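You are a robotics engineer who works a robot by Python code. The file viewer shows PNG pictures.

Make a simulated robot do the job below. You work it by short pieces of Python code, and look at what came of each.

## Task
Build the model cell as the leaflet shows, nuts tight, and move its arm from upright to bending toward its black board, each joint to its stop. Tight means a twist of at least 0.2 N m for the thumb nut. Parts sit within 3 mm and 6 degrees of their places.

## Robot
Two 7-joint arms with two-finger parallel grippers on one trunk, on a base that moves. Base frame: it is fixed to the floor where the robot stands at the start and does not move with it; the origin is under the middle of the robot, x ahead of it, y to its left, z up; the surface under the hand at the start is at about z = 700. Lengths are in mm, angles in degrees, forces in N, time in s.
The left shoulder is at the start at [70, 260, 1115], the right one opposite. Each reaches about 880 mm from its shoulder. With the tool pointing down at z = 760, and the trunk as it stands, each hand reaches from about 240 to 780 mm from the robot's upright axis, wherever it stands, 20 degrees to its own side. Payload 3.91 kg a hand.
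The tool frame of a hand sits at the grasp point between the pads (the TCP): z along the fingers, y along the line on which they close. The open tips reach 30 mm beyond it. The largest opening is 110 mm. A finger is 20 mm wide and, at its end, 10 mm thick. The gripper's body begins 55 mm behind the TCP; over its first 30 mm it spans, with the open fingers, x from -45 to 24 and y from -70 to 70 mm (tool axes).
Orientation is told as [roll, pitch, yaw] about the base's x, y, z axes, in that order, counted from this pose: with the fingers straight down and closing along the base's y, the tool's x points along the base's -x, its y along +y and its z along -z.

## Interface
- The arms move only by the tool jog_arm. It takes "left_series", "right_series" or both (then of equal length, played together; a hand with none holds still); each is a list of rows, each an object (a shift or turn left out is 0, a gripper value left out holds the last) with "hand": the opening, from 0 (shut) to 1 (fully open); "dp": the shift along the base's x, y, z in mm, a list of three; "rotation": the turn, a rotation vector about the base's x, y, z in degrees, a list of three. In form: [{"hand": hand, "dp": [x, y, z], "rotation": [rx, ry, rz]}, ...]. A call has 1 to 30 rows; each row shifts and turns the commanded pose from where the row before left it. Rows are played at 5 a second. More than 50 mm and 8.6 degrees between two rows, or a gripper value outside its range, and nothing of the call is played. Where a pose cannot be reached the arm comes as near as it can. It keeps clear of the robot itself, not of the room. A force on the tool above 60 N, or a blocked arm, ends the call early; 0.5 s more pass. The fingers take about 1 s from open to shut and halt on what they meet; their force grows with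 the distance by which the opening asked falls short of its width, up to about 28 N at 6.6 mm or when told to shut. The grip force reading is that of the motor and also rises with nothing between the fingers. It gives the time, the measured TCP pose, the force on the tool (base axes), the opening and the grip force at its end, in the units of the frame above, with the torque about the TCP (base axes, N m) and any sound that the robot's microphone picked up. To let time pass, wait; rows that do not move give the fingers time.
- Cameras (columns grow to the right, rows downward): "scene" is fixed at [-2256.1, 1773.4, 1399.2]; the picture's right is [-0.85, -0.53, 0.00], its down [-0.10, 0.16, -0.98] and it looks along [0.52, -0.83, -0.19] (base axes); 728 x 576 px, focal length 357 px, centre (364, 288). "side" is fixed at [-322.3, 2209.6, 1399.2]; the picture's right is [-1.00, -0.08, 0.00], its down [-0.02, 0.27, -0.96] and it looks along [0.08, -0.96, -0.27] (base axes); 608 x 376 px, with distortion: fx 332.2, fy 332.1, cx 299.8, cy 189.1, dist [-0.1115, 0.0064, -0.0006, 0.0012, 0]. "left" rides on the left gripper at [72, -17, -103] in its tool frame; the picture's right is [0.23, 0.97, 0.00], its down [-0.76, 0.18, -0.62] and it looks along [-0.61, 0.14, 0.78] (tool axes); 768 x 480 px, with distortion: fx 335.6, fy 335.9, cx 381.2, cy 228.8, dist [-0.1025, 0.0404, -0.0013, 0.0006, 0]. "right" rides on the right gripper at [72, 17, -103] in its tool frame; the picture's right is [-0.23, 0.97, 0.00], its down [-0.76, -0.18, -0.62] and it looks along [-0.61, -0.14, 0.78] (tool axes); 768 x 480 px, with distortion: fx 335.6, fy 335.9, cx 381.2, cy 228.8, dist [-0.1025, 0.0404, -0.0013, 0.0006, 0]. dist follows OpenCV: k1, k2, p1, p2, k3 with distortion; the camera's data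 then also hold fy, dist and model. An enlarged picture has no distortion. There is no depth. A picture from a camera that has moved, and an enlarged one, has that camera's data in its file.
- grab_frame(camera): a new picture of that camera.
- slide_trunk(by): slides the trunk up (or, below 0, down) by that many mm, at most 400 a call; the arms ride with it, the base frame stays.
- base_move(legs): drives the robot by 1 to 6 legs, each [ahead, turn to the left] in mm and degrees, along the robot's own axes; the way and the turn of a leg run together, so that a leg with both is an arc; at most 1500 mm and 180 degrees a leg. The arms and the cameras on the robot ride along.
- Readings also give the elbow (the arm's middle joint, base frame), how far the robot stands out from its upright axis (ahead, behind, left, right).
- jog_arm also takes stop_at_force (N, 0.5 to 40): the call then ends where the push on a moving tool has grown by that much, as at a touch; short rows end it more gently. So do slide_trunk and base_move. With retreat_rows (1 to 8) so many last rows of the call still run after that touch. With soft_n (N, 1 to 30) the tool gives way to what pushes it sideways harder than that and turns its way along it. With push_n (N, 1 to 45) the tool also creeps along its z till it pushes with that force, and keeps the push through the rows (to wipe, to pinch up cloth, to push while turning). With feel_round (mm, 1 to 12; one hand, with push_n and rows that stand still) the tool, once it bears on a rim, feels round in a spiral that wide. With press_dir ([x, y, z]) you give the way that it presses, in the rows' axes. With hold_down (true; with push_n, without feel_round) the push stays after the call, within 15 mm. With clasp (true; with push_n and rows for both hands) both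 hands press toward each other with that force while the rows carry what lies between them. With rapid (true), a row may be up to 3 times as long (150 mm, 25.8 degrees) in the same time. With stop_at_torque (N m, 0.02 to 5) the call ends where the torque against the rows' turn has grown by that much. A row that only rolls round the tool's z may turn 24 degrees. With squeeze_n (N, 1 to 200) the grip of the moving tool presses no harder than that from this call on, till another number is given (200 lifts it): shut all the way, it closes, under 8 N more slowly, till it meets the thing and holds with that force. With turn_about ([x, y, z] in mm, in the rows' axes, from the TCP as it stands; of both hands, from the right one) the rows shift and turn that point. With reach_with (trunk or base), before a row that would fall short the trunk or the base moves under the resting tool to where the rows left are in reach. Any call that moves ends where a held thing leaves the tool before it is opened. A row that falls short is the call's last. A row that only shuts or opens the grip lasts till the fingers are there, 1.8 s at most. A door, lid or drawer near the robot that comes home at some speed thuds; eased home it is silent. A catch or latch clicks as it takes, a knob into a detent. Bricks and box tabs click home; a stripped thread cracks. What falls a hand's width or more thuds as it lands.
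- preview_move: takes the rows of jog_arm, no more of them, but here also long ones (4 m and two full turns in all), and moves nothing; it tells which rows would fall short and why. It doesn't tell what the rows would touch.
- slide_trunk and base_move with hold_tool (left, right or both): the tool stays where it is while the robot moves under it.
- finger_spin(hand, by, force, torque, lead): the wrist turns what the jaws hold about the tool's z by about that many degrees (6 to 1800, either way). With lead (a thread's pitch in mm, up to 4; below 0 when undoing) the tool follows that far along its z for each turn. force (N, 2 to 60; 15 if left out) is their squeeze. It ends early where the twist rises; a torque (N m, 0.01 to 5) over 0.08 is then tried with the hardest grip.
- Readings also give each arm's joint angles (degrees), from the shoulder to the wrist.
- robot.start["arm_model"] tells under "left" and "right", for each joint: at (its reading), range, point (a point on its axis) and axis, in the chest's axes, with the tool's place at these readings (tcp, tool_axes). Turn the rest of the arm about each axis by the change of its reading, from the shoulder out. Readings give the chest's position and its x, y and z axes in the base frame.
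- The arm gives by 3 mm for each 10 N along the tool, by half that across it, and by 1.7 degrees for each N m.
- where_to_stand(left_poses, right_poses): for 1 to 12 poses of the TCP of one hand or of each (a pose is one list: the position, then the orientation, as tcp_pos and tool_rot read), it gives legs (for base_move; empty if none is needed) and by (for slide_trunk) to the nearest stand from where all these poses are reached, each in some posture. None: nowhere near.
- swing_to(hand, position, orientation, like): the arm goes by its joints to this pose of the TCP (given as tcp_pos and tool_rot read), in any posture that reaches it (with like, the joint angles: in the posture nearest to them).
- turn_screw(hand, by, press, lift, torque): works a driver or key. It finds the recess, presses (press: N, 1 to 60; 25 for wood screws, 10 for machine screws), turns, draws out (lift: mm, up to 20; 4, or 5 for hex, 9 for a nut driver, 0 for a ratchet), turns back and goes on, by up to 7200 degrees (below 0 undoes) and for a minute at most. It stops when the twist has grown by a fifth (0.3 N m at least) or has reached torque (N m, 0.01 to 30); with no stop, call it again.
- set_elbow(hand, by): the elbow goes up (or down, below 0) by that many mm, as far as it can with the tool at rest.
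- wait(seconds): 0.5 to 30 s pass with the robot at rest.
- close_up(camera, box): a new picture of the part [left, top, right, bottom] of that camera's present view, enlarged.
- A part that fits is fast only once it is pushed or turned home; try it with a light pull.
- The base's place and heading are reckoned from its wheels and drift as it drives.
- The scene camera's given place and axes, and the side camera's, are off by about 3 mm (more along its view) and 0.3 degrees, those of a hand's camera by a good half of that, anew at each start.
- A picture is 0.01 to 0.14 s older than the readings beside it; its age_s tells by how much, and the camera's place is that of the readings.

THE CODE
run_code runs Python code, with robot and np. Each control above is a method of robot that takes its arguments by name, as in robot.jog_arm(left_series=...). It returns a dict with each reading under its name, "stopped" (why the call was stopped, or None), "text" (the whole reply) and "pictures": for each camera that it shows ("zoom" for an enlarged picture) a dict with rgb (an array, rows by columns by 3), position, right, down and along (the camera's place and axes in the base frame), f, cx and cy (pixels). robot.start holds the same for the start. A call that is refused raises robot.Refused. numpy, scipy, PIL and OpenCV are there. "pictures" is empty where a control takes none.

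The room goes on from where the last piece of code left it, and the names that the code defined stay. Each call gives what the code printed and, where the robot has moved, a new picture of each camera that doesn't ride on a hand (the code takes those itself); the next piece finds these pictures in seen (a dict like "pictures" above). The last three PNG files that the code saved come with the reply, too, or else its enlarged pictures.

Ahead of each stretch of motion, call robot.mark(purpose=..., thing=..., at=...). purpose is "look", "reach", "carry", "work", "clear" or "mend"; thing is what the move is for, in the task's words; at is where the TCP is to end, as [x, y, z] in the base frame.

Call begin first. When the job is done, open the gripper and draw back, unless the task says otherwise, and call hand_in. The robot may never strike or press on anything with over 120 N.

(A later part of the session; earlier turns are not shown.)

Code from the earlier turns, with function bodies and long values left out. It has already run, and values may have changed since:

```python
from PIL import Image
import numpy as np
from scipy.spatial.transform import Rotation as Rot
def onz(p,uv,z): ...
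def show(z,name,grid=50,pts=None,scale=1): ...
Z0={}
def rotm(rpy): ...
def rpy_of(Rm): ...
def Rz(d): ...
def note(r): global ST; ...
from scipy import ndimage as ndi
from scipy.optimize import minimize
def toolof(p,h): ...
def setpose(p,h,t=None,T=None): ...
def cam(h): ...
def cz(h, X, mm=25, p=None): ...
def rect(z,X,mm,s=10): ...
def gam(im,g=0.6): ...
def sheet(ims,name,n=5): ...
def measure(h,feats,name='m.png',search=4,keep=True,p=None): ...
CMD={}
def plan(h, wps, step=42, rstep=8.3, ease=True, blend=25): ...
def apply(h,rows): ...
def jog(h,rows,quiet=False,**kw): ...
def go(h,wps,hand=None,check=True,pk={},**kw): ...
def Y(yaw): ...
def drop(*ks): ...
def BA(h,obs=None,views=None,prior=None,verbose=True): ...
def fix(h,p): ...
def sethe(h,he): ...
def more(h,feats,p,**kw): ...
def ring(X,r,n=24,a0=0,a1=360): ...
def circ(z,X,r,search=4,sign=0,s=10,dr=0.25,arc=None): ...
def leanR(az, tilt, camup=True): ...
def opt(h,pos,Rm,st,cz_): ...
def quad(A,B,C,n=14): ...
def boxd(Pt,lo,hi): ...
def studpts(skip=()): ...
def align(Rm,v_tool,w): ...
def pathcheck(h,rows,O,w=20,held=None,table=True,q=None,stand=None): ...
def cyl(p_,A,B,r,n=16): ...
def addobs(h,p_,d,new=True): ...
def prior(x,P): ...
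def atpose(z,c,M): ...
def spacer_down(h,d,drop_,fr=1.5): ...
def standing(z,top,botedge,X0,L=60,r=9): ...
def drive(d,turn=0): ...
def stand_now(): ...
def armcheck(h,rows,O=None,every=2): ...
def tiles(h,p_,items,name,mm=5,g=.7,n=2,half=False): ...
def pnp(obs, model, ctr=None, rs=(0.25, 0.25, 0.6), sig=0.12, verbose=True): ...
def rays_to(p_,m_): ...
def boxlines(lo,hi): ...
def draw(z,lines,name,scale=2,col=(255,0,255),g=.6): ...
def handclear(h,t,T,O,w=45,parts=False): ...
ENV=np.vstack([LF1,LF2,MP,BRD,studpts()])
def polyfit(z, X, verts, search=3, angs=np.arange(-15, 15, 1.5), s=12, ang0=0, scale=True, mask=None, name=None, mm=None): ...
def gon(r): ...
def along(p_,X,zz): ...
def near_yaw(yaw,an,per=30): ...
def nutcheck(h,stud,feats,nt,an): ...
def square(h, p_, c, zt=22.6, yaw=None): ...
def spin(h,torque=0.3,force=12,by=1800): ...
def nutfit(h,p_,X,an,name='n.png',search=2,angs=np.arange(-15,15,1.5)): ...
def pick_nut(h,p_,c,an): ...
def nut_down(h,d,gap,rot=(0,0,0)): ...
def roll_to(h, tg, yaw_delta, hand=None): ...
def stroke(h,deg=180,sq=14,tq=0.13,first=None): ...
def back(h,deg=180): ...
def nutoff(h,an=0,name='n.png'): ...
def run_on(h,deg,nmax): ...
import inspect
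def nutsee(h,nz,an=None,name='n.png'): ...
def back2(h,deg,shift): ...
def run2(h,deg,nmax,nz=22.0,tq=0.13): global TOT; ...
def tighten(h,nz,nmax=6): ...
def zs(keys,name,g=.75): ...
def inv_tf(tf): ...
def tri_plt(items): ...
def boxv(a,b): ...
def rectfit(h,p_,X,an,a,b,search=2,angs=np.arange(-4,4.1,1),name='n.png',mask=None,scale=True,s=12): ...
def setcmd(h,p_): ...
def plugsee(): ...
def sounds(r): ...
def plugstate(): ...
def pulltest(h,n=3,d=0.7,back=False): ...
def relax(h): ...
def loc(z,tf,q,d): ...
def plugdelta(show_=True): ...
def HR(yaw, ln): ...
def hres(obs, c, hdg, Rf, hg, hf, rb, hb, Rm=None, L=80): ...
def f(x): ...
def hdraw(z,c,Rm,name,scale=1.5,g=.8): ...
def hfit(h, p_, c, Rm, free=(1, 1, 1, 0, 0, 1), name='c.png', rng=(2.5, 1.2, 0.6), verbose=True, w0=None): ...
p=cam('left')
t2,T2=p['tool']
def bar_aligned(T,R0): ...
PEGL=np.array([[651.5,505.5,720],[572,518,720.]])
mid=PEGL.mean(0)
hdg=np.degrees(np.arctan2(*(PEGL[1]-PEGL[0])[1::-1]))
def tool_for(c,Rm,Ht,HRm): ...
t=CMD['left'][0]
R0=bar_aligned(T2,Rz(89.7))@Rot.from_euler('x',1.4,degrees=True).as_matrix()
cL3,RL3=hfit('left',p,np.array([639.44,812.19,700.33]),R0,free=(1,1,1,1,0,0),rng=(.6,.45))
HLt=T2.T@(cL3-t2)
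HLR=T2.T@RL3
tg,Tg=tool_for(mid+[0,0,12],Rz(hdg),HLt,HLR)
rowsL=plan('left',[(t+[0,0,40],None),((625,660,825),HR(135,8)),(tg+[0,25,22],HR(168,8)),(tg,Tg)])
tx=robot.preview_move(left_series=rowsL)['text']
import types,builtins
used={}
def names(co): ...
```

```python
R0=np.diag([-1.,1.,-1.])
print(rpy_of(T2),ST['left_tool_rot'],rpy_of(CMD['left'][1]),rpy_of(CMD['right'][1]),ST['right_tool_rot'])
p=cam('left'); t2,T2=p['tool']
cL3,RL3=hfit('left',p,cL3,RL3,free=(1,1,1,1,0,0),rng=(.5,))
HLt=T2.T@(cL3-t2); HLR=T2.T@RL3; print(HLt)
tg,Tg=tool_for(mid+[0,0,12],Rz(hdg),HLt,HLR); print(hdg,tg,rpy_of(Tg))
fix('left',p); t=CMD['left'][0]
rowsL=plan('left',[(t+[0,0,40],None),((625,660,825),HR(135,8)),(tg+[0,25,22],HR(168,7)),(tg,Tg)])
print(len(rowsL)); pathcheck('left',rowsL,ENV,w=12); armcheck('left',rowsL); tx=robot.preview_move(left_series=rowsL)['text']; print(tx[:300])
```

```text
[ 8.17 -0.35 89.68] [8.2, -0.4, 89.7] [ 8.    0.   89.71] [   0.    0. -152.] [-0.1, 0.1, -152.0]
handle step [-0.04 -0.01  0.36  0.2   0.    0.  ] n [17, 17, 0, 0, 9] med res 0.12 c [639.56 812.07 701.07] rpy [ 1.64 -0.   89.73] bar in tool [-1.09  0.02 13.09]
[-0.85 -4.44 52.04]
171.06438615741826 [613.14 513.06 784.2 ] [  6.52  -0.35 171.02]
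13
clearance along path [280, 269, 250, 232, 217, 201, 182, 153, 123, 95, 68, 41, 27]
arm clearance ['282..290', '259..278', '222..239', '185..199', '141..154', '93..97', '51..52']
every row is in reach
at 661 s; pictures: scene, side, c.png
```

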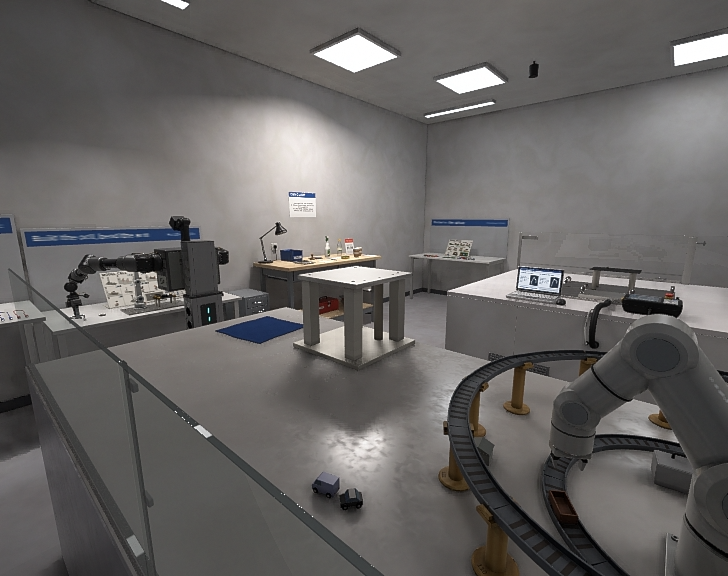

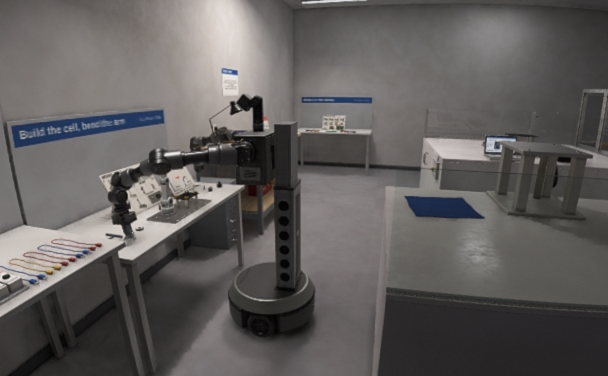

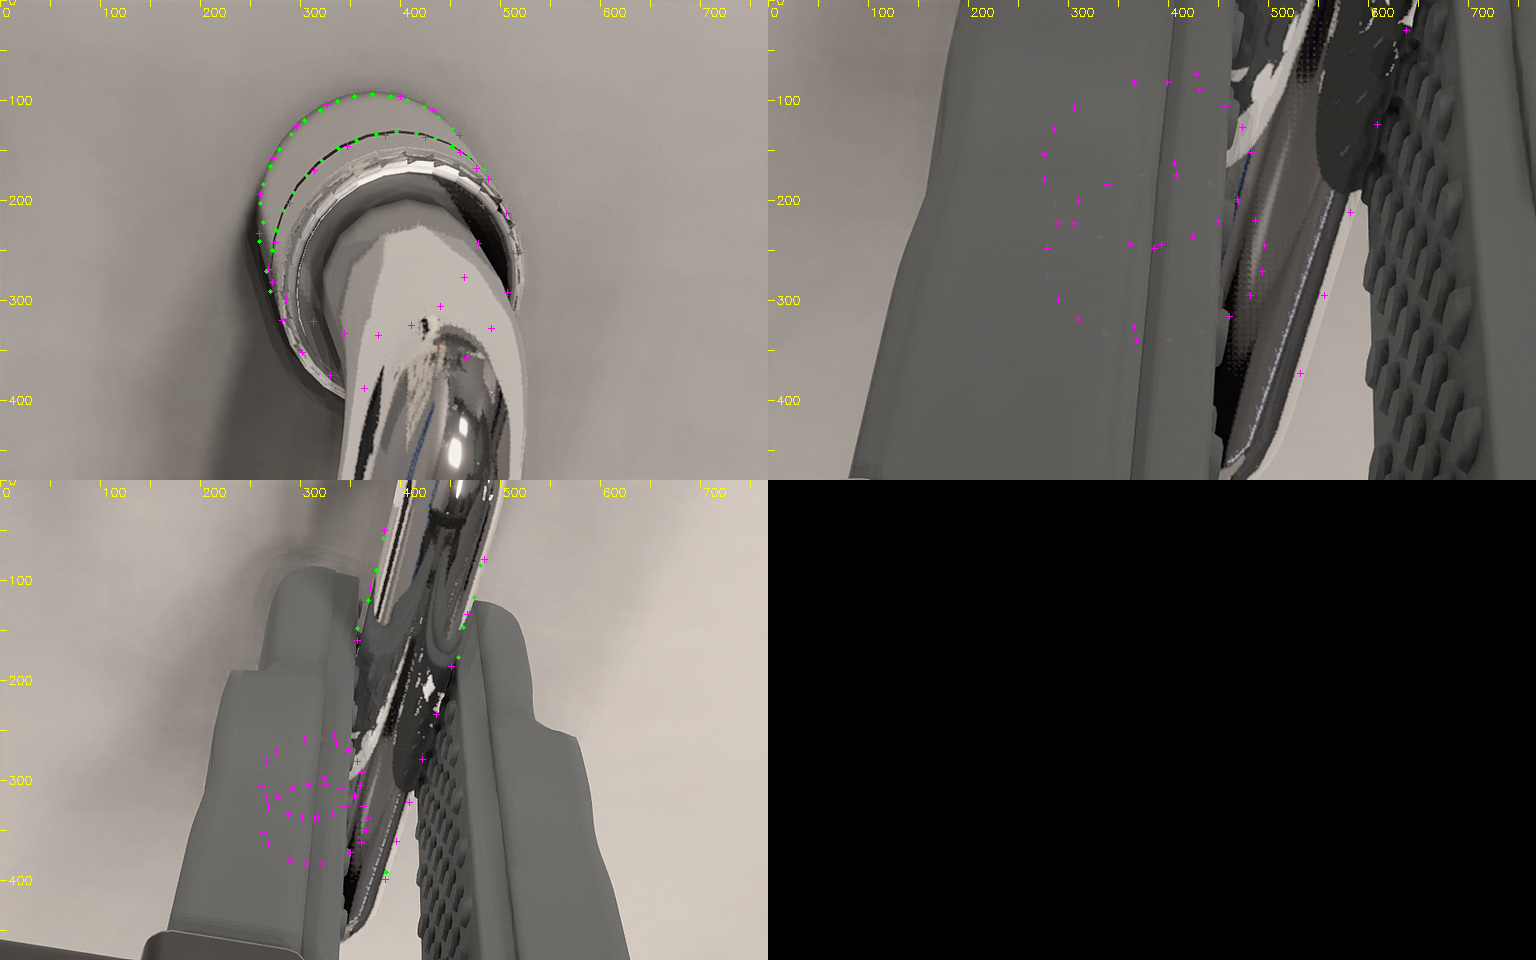

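```python
HLt=np.array([-0.95,-4.45,52.6])
tg,Tg=tool_for(mid+[0,0,12],Rz(hdg),HLt,HLR)
robot.mark(purpose='carry',thing='left handle to its pegs',at=[float(v) for v in tg])
r=go('left',[(t+[0,0,38],None),((628,680,812),HR(135,7.5)),(tg+[8,55,14],Tg)])
p=cam('left'); show(p,'a.png',pts=PEGL); pLP=p
m=measure('left',{'pFL':(PEGL[0],2.2,0,.35),'pNL':(PEGL[1],2.2,0,.35)},p=p,search=4,keep=False)
```

```text
left pos [618.5, 568.6, 799.4] rot [6.4, -0.6, 171.0] F [-0.1, 0.5, -0.3] T [0.03, 0.0, -0.04] w 10.9 g 25.9 q [92.2, 35.2, -105.8, 82.1, -71.7, 8.7, -44.9] elb [452.1, 751.1, 1116.1]
t 663.5 base [10.1, 348.6, -6.5] chest [10.6, 344.7, 1116.6] stopped None
["left joints allow a turn about the tool's z of: [140.0, -220.0]"]
  off cmd [-2.75  0.51  0.64]
pFL [651.46 505.06 720.  ] r 2.88
pNL [571.7  517.34 720.  ] r 2.10
at 664 s; pictures: scene, side, a.png, m.png
```

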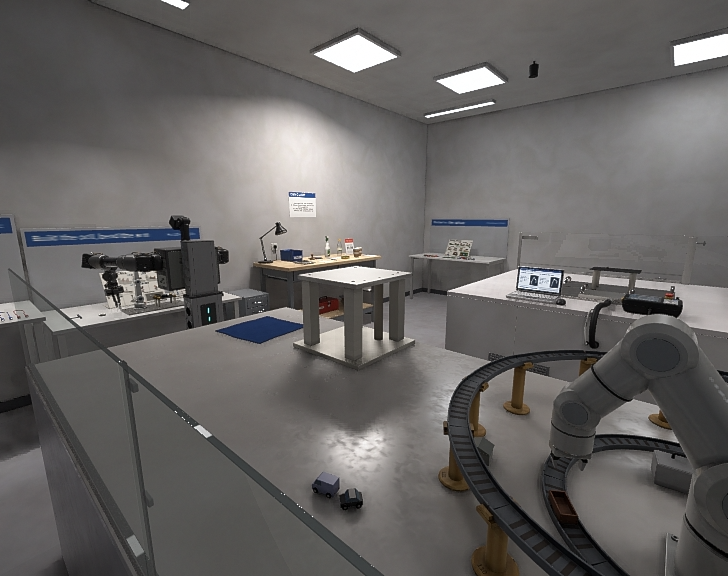

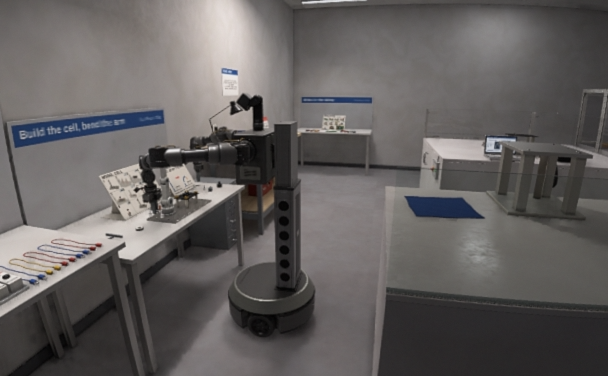

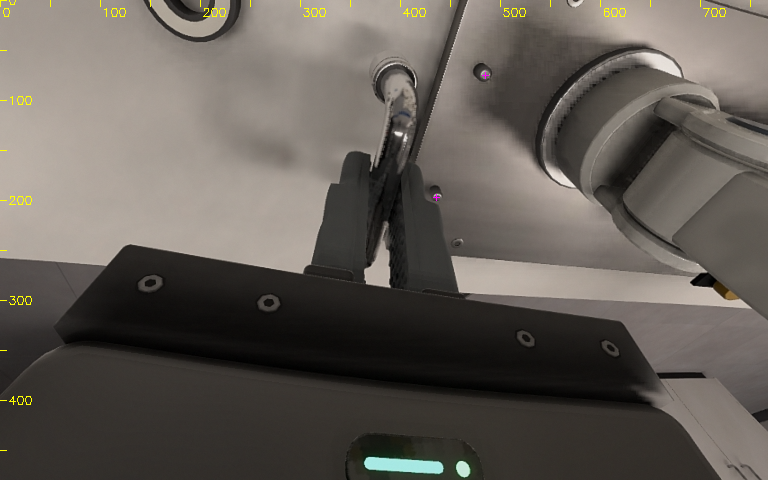

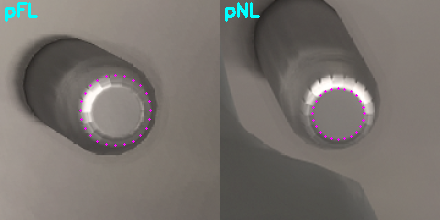

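```python
o=np.array(p['position']); m=measure('left',{'pFL':(m['pFL'],2.0,0,.12),'pNL':(m['pNL'],2.0,0,.12)},p=p,search=1,keep=False,name='b.png')
k=80/np.linalg.norm(m['pFL']-m['pNL']); LEFT={kk:o+(v-o)*k for kk,v in m.items()}; zs_=LEFT['pFL'][2]-7.8; print(LEFT)
ms=measure('left',{'sFL':(onz(p,(575,2),zs_),2.3,0,.2),'sNL':(onz(p,(458,243),zs_),2.3,0,.2)},p=p,search=2.5,keep=False)
ms0=onz(p,(575,2),zs_); print(ms0,ms)
t2,T2=p['tool']
c_,R_=hfit('left',p,t2+T2@HLt,T2@HLR,free=(1,1,0,1,0,0),rng=(.8,.5)); print(T2.T@(c_-t2))
```

```text
pFL [651.32 504.89 720.  ] r 2.10
pNL [571.75 517.3  720.  ] r 2.10
{'pFL': array([651.62, 505.41, 721.18]), 'pNL': array([572.58, 517.74, 721.18])}
sNL [522.92 490.09 713.38] r 2.47
[688.27 464.19 713.38] {'sNL': array([522.92, 490.09, 713.38])}
handle step [-0.14 -0.2   0.   -0.65  0.    0.  ] n [17, 17, 0, 0, 9] med res 0.04 c [617.85 567.19 748.14] rpy [ -0.82  -0.27 171.04] bar in tool [-1.05  0.25 13.69]
[-0.81 -4.64 52.58]
at 664 s; pictures: b.png, m.png, c.png
```

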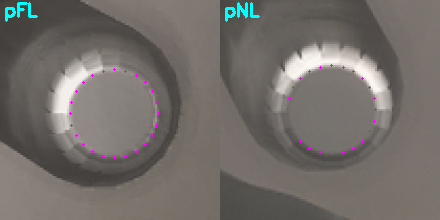

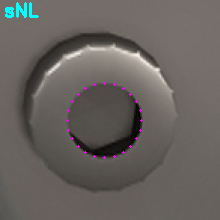

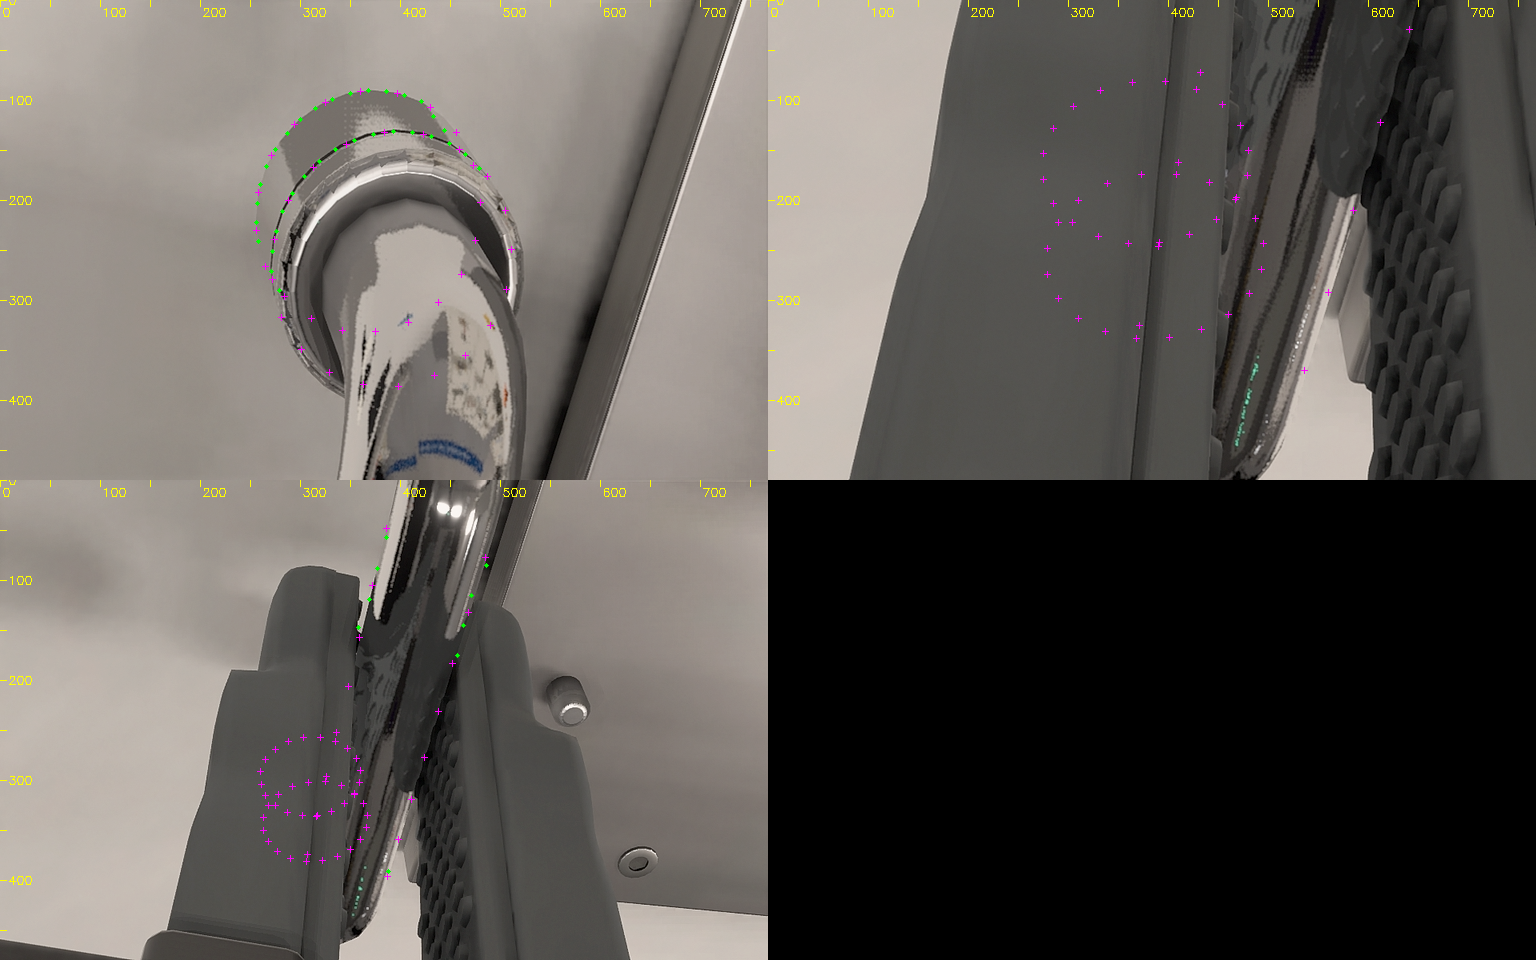

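```python
HLt=T2.T@(c_-t2); HLR=T2.T@R_
LEFT['sNL']=ms['sNL']
z=cz('left',np.array([626,425,715]),55,p); Z0['baseA']=z; im=gam(rect(z,np.array([624,415,713.]),70,7),.8); Image.fromarray(im).save('a.png')
z=robot.close_up(camera='left',box=[545,0,609,40])['pictures']['zoom']; Z0['sFLa']=setpose(z,'left',*p['tool']); show(Z0['sFLa'],'b.png')
```

```text
at 664 s; pictures: a.png, b.png
```

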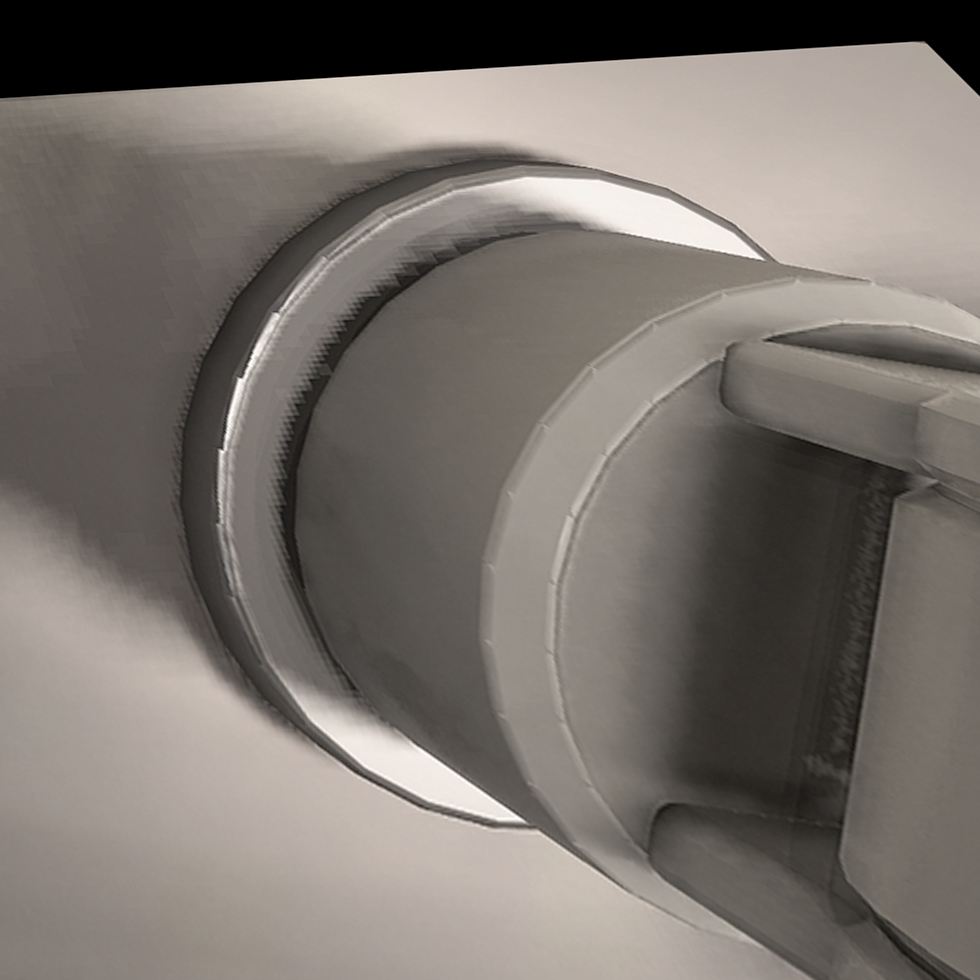

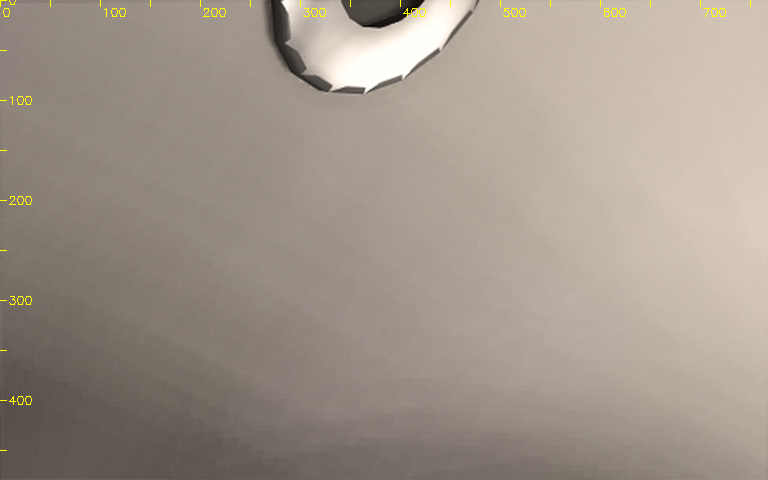

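```python
Pf,rf,im=circ(Z0['baseA'],np.array([622,412,719.6]),45,search=5,dr=.04,s=8,arc=(-30,175)); print(Pf,rf); LEFT['fl']=Pf; RFL=rf
midL=(LEFT['pFL']+LEFT['pNL'])/2; hdg=np.degrees(np.arctan2(*(LEFT['pNL']-LEFT['pFL'])[1::-1]))
tg,Tg=tool_for(midL+[0,0,6],Rz(hdg),HLt,HLR); print(hdg,tg,rpy_of(Tg))
setcmd('left',p)
r=go('left',[(tg+[1,8,10],Tg),(tg,Tg)],pk={'step':22,'blend':6})
p=cam('left'); t2,T2=p['tool']; show(p,'a.png',pts=np.array(list(LEFT.values())))
z=cz('left',Pf+[0,12,0],55,p); Pf2,rf2,im2=circ(z,Pf,RFL,search=3,dr=.02,s=8,arc=(-30,175)); print(Pf2,rf2,Pf2-Pf); sheet([im,im2],'b.png')
ms=measure('left',{'sNL':(LEFT['sNL'],2.45,0,.1)},p=p,search=3,keep=False); print(ms['sNL']-LEFT['sNL'])
```

```text
[625.25 413.18 719.6 ] 44.50641795284595
171.13673052361085 [613.52 513.34 779.92] [  7.18  -0.35 171.09]
left pos [613.9, 514.8, 778.3] rot [7.5, -0.1, 171.2] F [-0.6, 0.3, -0.3] T [0.0, -0.02, 0.0] w 10.9 g 25.3 q [89.0, 30.0, -104.2, 81.9, -69.7, 5.9, -39.9] elb [467.2, 719.6, 1104.1]
t 664.8 base [10.1, 348.6, -6.5] chest [10.4, 345.0, 1116.6] stopped None
["left joints allow a turn about the tool's z of: [150.0, -210.0]"]
  off cmd [ 0.38  1.46 -1.62]
[626.18 413.65 719.6 ] 45.54152489815169 [0.93 0.47 0.  ]
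sNL [525.59 492.59 713.38] r 2.65
[2.67 2.5  0.  ]
at 665 s; pictures: scene, side, a.png, b.png, m.png
```

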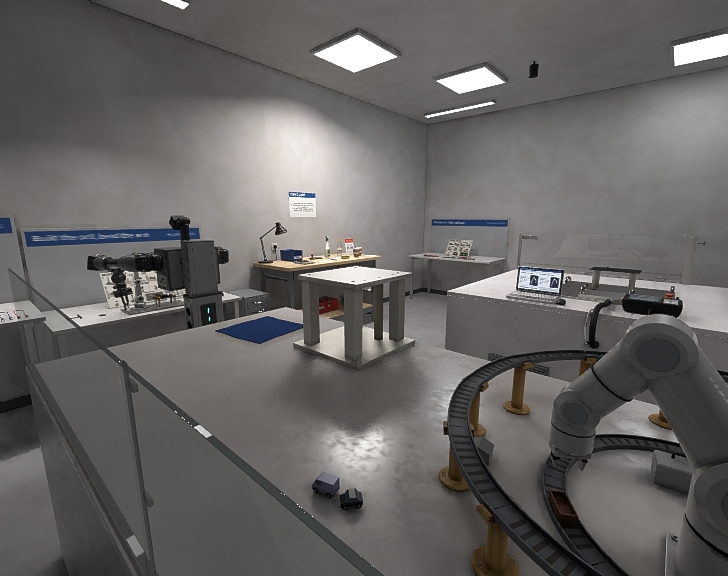

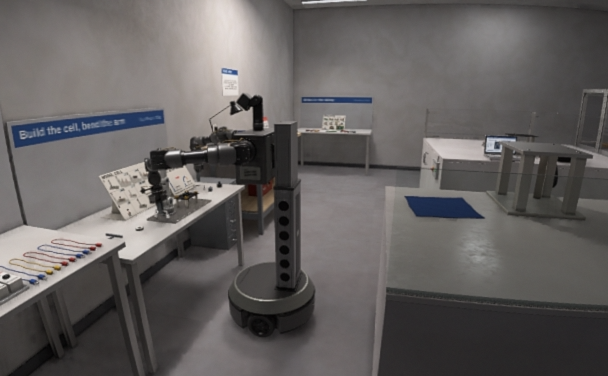

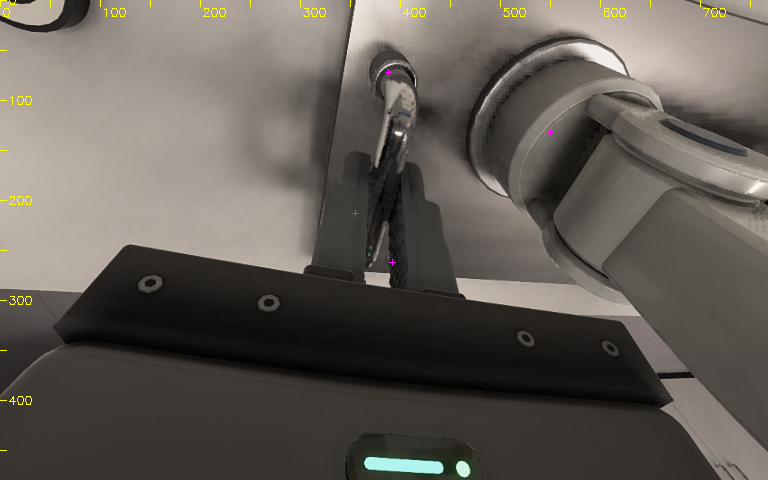

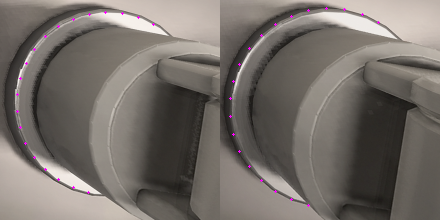

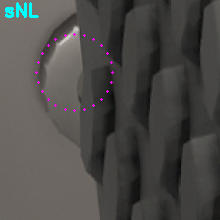

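```python
def register(zA_,zB_,X,mm,maskf,s=10,search=3,name='a.png',scale=True):
    # shift (and scale about the camera) that carries view A's flat picture at height X[2] onto view B's
    A_=gam(rect(zA_,X,mm,s),.8); B_=gam(rect(zB_,X,mm,s),.8)
    def gr(im):
        g=ndi.gaussian_filter(im.astype(np.float32).mean(-1),1.5); gy,gx=np.gradient(g); n=np.sqrt(gx**2+gy**2); w=1/(n+1.5); return gx*w,gy*w
    ax,ay=gr(A_); bx,by=gr(B_); ys,xs=np.mgrid[0:A_.shape[0],0:A_.shape[1]]; WX=X[0]+mm-ys/s; WY=X[1]+mm-xs/s
    M_=maskf(WX,WY)&(A_.sum(-1)>0)&(np.hypot(ax,ay)>.35); py,px=ys[M_],xs[M_]; ax,ay=ax[M_],ay[M_]
    if len(py)>9000: i=np.random.default_rng(0).choice(len(py),9000,replace=False); py,px,ax,ay=py[i],px[i],ax[i],ay[i]
    c0=mm*s
    def sc(v):
        k=1+v[2]/100; qy=c0+(py-c0)*k-v[0]*s; qx=c0+(px-c0)*k-v[1]*s
        return ((ndi.map_coordinates(bx,[qy,qx],order=1)*ax+ndi.map_coordinates(by,[qy,qx],order=1)*ay)).mean()
    best=max(((sc([a,b,0]),a,b) for a in np.arange(-search,search+.1,.25) for b in np.arange(-search,search+.1,.25)))
    x0=np.array([best[1],best[2],0.]); r_=minimize(lambda v:-sc(v if scale else [v[0],v[1],0]),x0,method='Nelder-Mead',options={'initial_simplex':x0+np.r_[np.zeros((1,3)),.15*np.eye(3)]}); v=r_.x
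    if not scale: v[2]=0
    k=1+v[2]/100; Bw=ndi.map_coordinates(B_.mean(-1),[c0+(ys-c0)*k-v[0]*s,c0+(xs-c0)*k-v[1]*s],order=1)
    Image.fromarray(np.dstack([A_.mean(-1),Bw,Bw]).astype(np.uint8)).save(name)
    o=np.array(zB_['position']); XB=np.array([X[0]+v[0],X[1]+v[1],X[2]]); XB=o+(XB-o)/k
    print('shift',v[:2],'scale %.2f%%'%v[2],'score %.2f'%-r_.fun,'-> move',XB-X); return XB-X
zB_=z
dF=register(Z0['baseA'],zB_,Pf,52,lambda a,b:(abs(np.hypot(a-Pf[0],b-Pf[1])-44.6)<2.0)&(b-Pf[1]>-28),s=9)
zz=cz('left',LEFT['sNL'],8,p); zA2=None
show(zz,'b.png',pts=LEFT['sNL']+dF+np.c_[5*np.cos(np.linspace(0,6.28,24)),5*np.sin(np.linspace(0,6.28,24)),np.full(24,-1.2)])
```

```text
shift [ 0.67 -0.02] scale -0.51% score 0.36 -> move [ 0.33 -0.62 -0.81]
at 665 s; pictures: a.png, b.png
```

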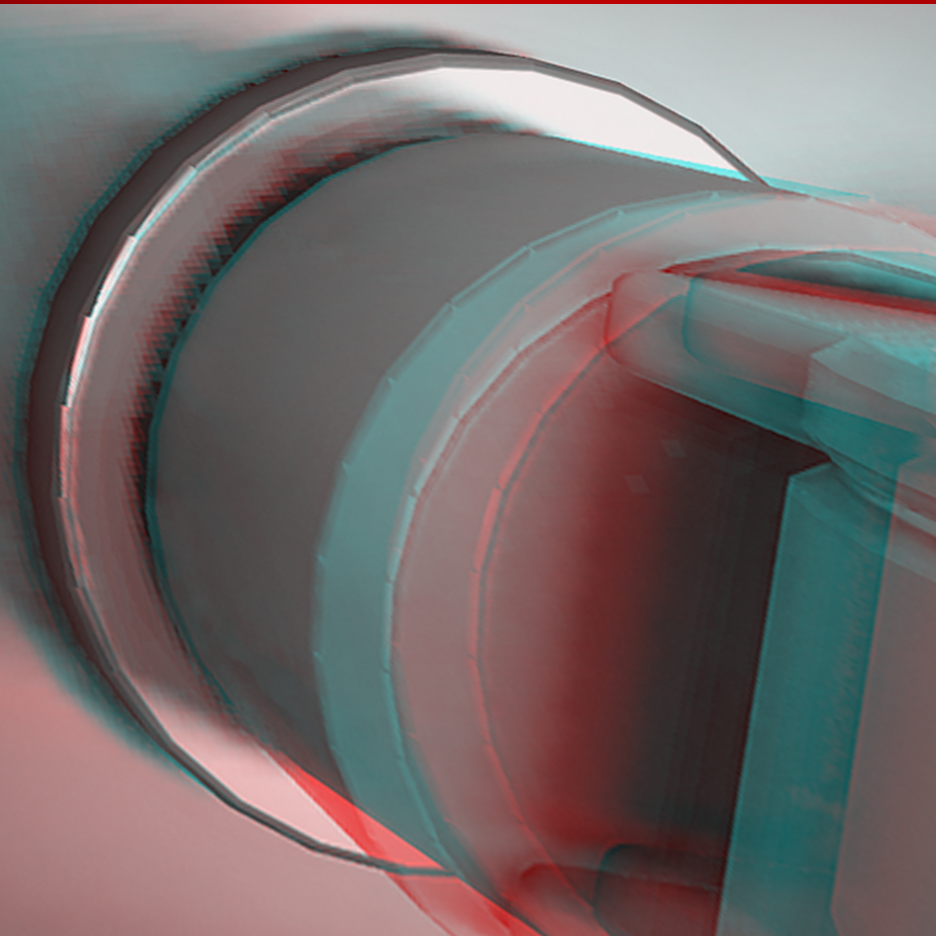

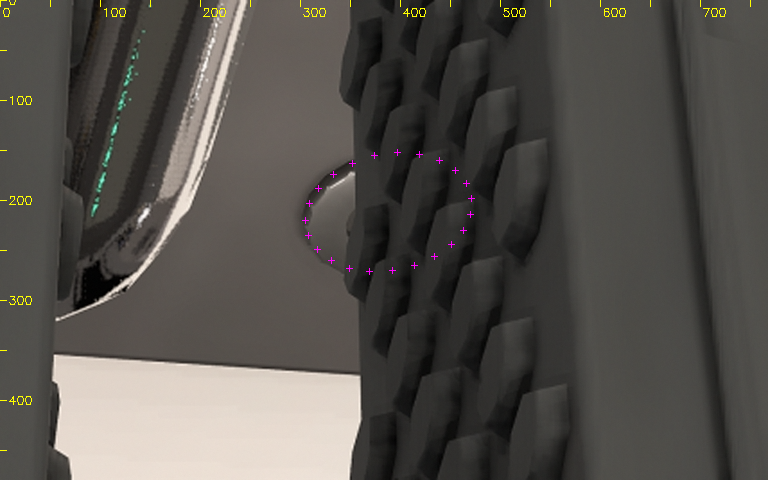

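```python
cN=t2+T2@HLt; RN=T2@HLR; goal=midL+dF
rv=np.degrees(Rot.from_matrix(Rz(hdg)@RN.T).as_rotvec()); lever=cN-t2; dl=np.cross(np.radians(rv),lever)
d=goal-cN-dl; print('handle',cN,'goal',goal,'turn',rv,'shift',d)
robot.mark(purpose='carry',thing='left handle onto its pegs',at=[float(t2[0]+d[0]),float(t2[1]+d[1]),float(t2[2]+d[2]-9.4)])
z0=ST['left_tcp_pos'][2]; gap=-d[2]
rows=[{'dp':[d[0],d[1],-1.5],'rotation':[float(v) for v in rv]},{'dp':[0,0,-max(.5,gap-3)]}]+[{'dp':[0,0,-1.5]}]*9
r=jog('left',rows,stop_at_force=3); print('went',z0-r['left_tcp_pos'][2],'gap',gap,sounds(r))
def lhstate():
    p=cam('left'); t2,T2=p['tool']; z=cz('left',Pf+[0,12,0],55,p)
    dF=register(Z0['baseA'],z,Pf,52,lambda a,b:(abs(np.hypot(a-Pf[0],b-Pf[1])-44.6)<2.0)&(b-Pf[1]>-28),s=9,name='b.png')
    c_,R_=hfit('left',p,t2+T2@HLt,T2@HLR,free=(1,1,0,1,0,0),rng=(.8,.5),verbose=False)
    print('sole vs peg tops',c_-(midL+dF),'rpy',Rot.from_matrix(R_@Rz(hdg).T).as_euler('xyz',degrees=True),'in tool',T2.T@(c_-t2)); return p
p=lhstate()
```

```text
handle [613.68 512.01 726.44] goal [612.43 510.95 720.38] turn [ 0.2   0.34 -0.03] shift [-0.93 -1.24 -6.06]
left pos [614.3, 512.7, 771.2] rot [7.3, -0.7, 171.1] F [0.5, 0.2, -0.5] T [0.02, -0.02, 0.01] w 10.9 g 25.0 q [88.3, 29.4, -104.5, 80.5, -69.5, 6.3, -40.5] elb [468.8, 712.7, 1096.2]
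t 666.5 base [10.1, 348.6, -6.5] chest [10.5, 344.8, 1116.6] stopped stopped in row 6 (left hand): the force on the tool changed by as much as was asked; the commanded pose now lies on the row's line, as far along as the tool got
["left joints allow a turn about the tool's z of: [150.0, -210.0]", "stopped in row 6 (left hand): the force on the tool changed by as much as was asked; the commanded pose now lies on the row's line, as far along as the tool got"]
  off cmd [1.71 0.6  9.34]
went 7.099999999999909 gap 6.059069508657803 []
shift [0.71 0.01] scale -0.78% score 0.36 -> move [ 0.19 -0.9  -1.17]
sole vs peg tops [ 0.19  0.24 -1.21] rpy [0.23 0.35 0.11] in tool [-0.77 -4.78 52.56]
at 667 s; pictures: scene, side, b.png, c.png
```

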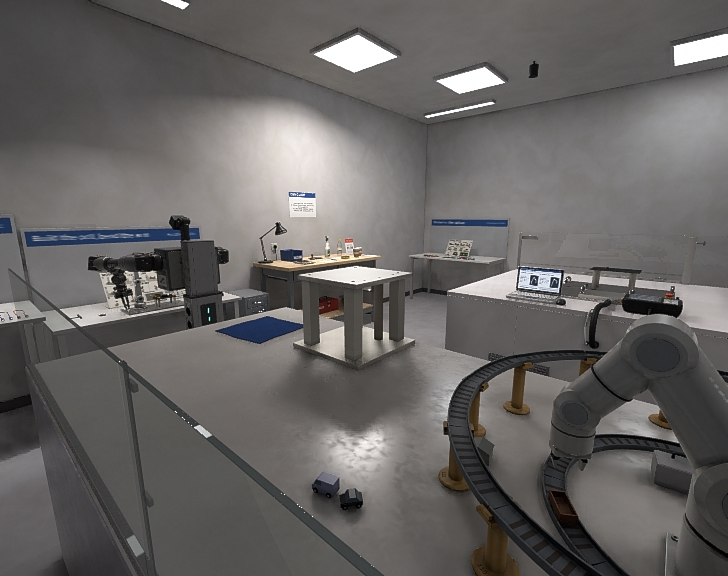

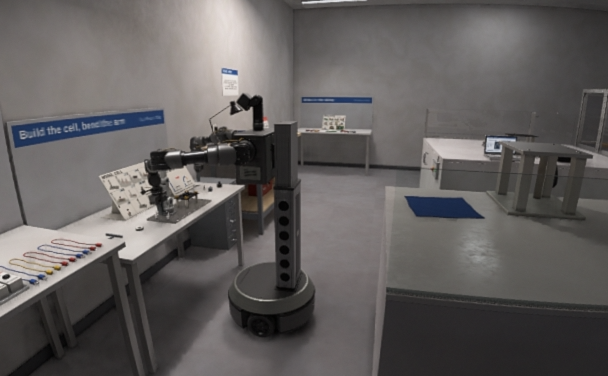

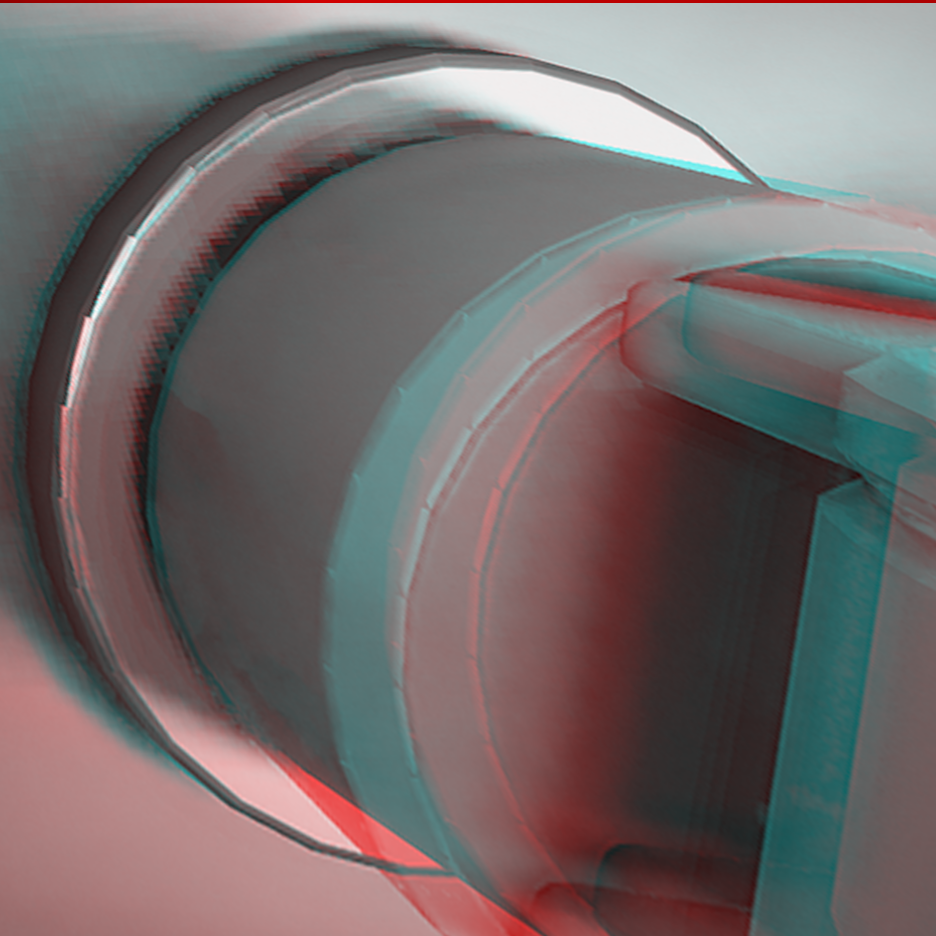

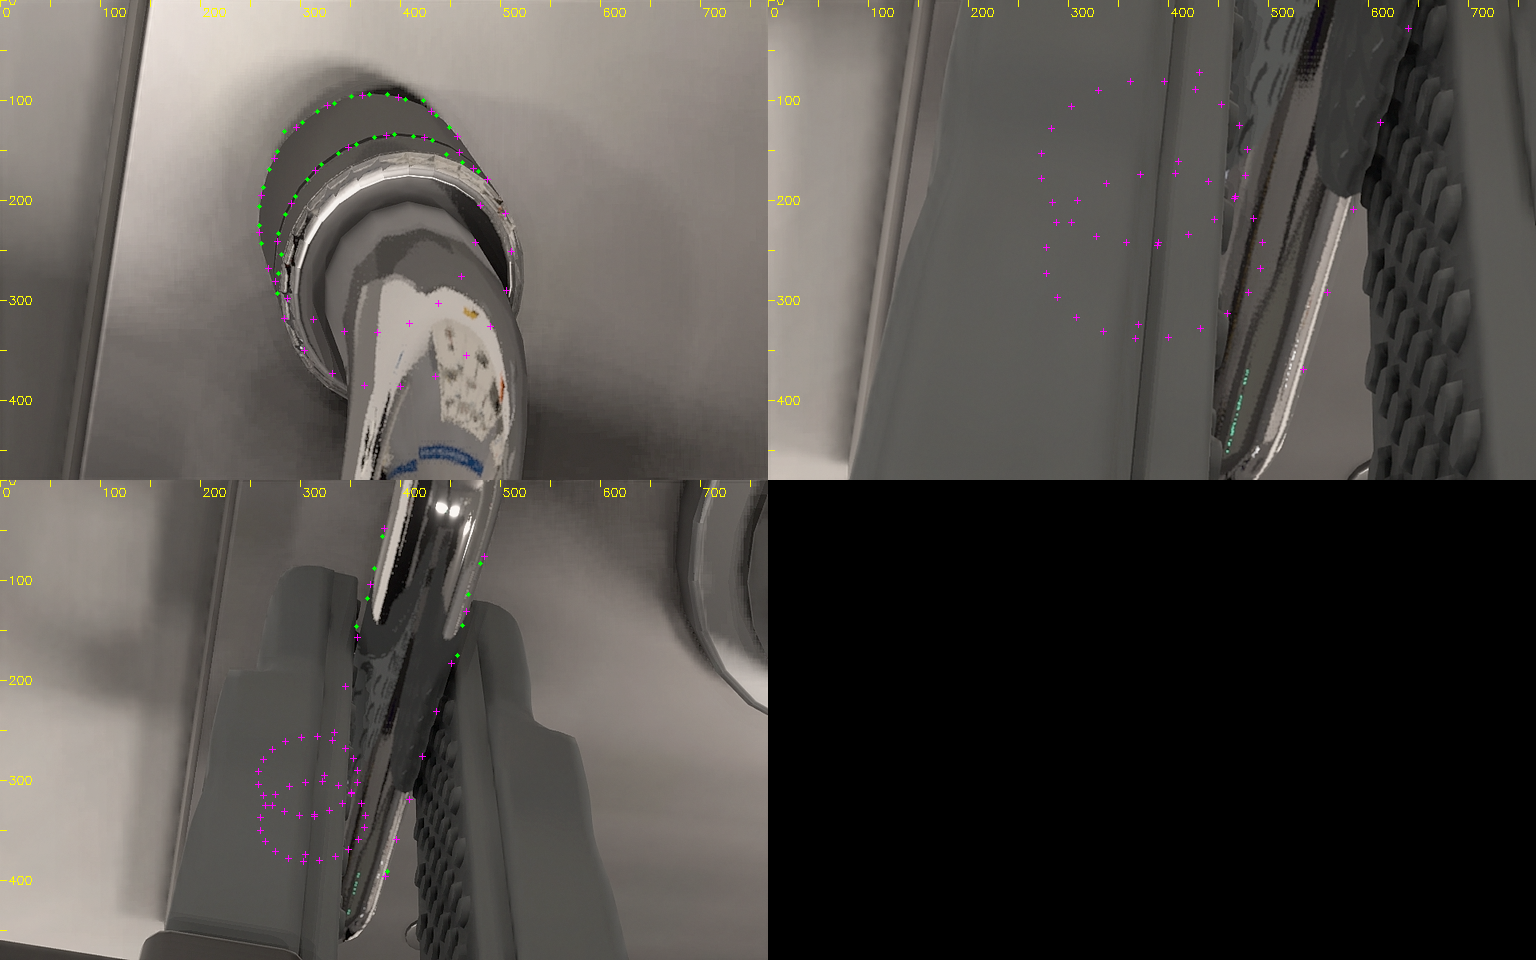

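```python
robot.mark(purpose='work',thing='left handle: press home',at=[614.3,512.7,763])
z0=ST['left_tcp_pos'][2]
r=jog('left',[{}]*10,push_n=16,press_dir=[0,0,-1]); print('went',z0-r['left_tcp_pos'][2],sounds(r),r.get('left_mean force'))
p=lhstate()
```

```text
left pos [613.4, 513.6, 763.2] rot [7.3, -0.4, 171.1] F [-0.3, 4.1, 14.8] T [0.04, -0.01, -0.08] w 10.9 g 25.2 q [87.5, 29.2, -104.6, 79.9, -68.9, 5.8, -41.0] elb [469.4, 715.7, 1093.2]
t 668.7 base [10.1, 348.6, -6.5] chest [8.4, 344.9, 1115.4] stopped None
["left joints allow a turn about the tool's z of: [150.0, -220.0]", 'heard: snap']
  off cmd [-0.9  0.9 -8. ]
went 8.0 ['heard: snap'] [0.5, 3.13, 12.51]
shift [0.66 0.05] scale -0.28% score 0.38 -> move [ 0.48 -0.27 -0.4 ]
sole vs peg tops [ 0.74  0.41 -7.4 ] rpy [ 0.03  0.05 -0.01] in tool [-0.77 -4.8  52.56]
at 669 s; pictures: scene, side, b.png, c.png
```

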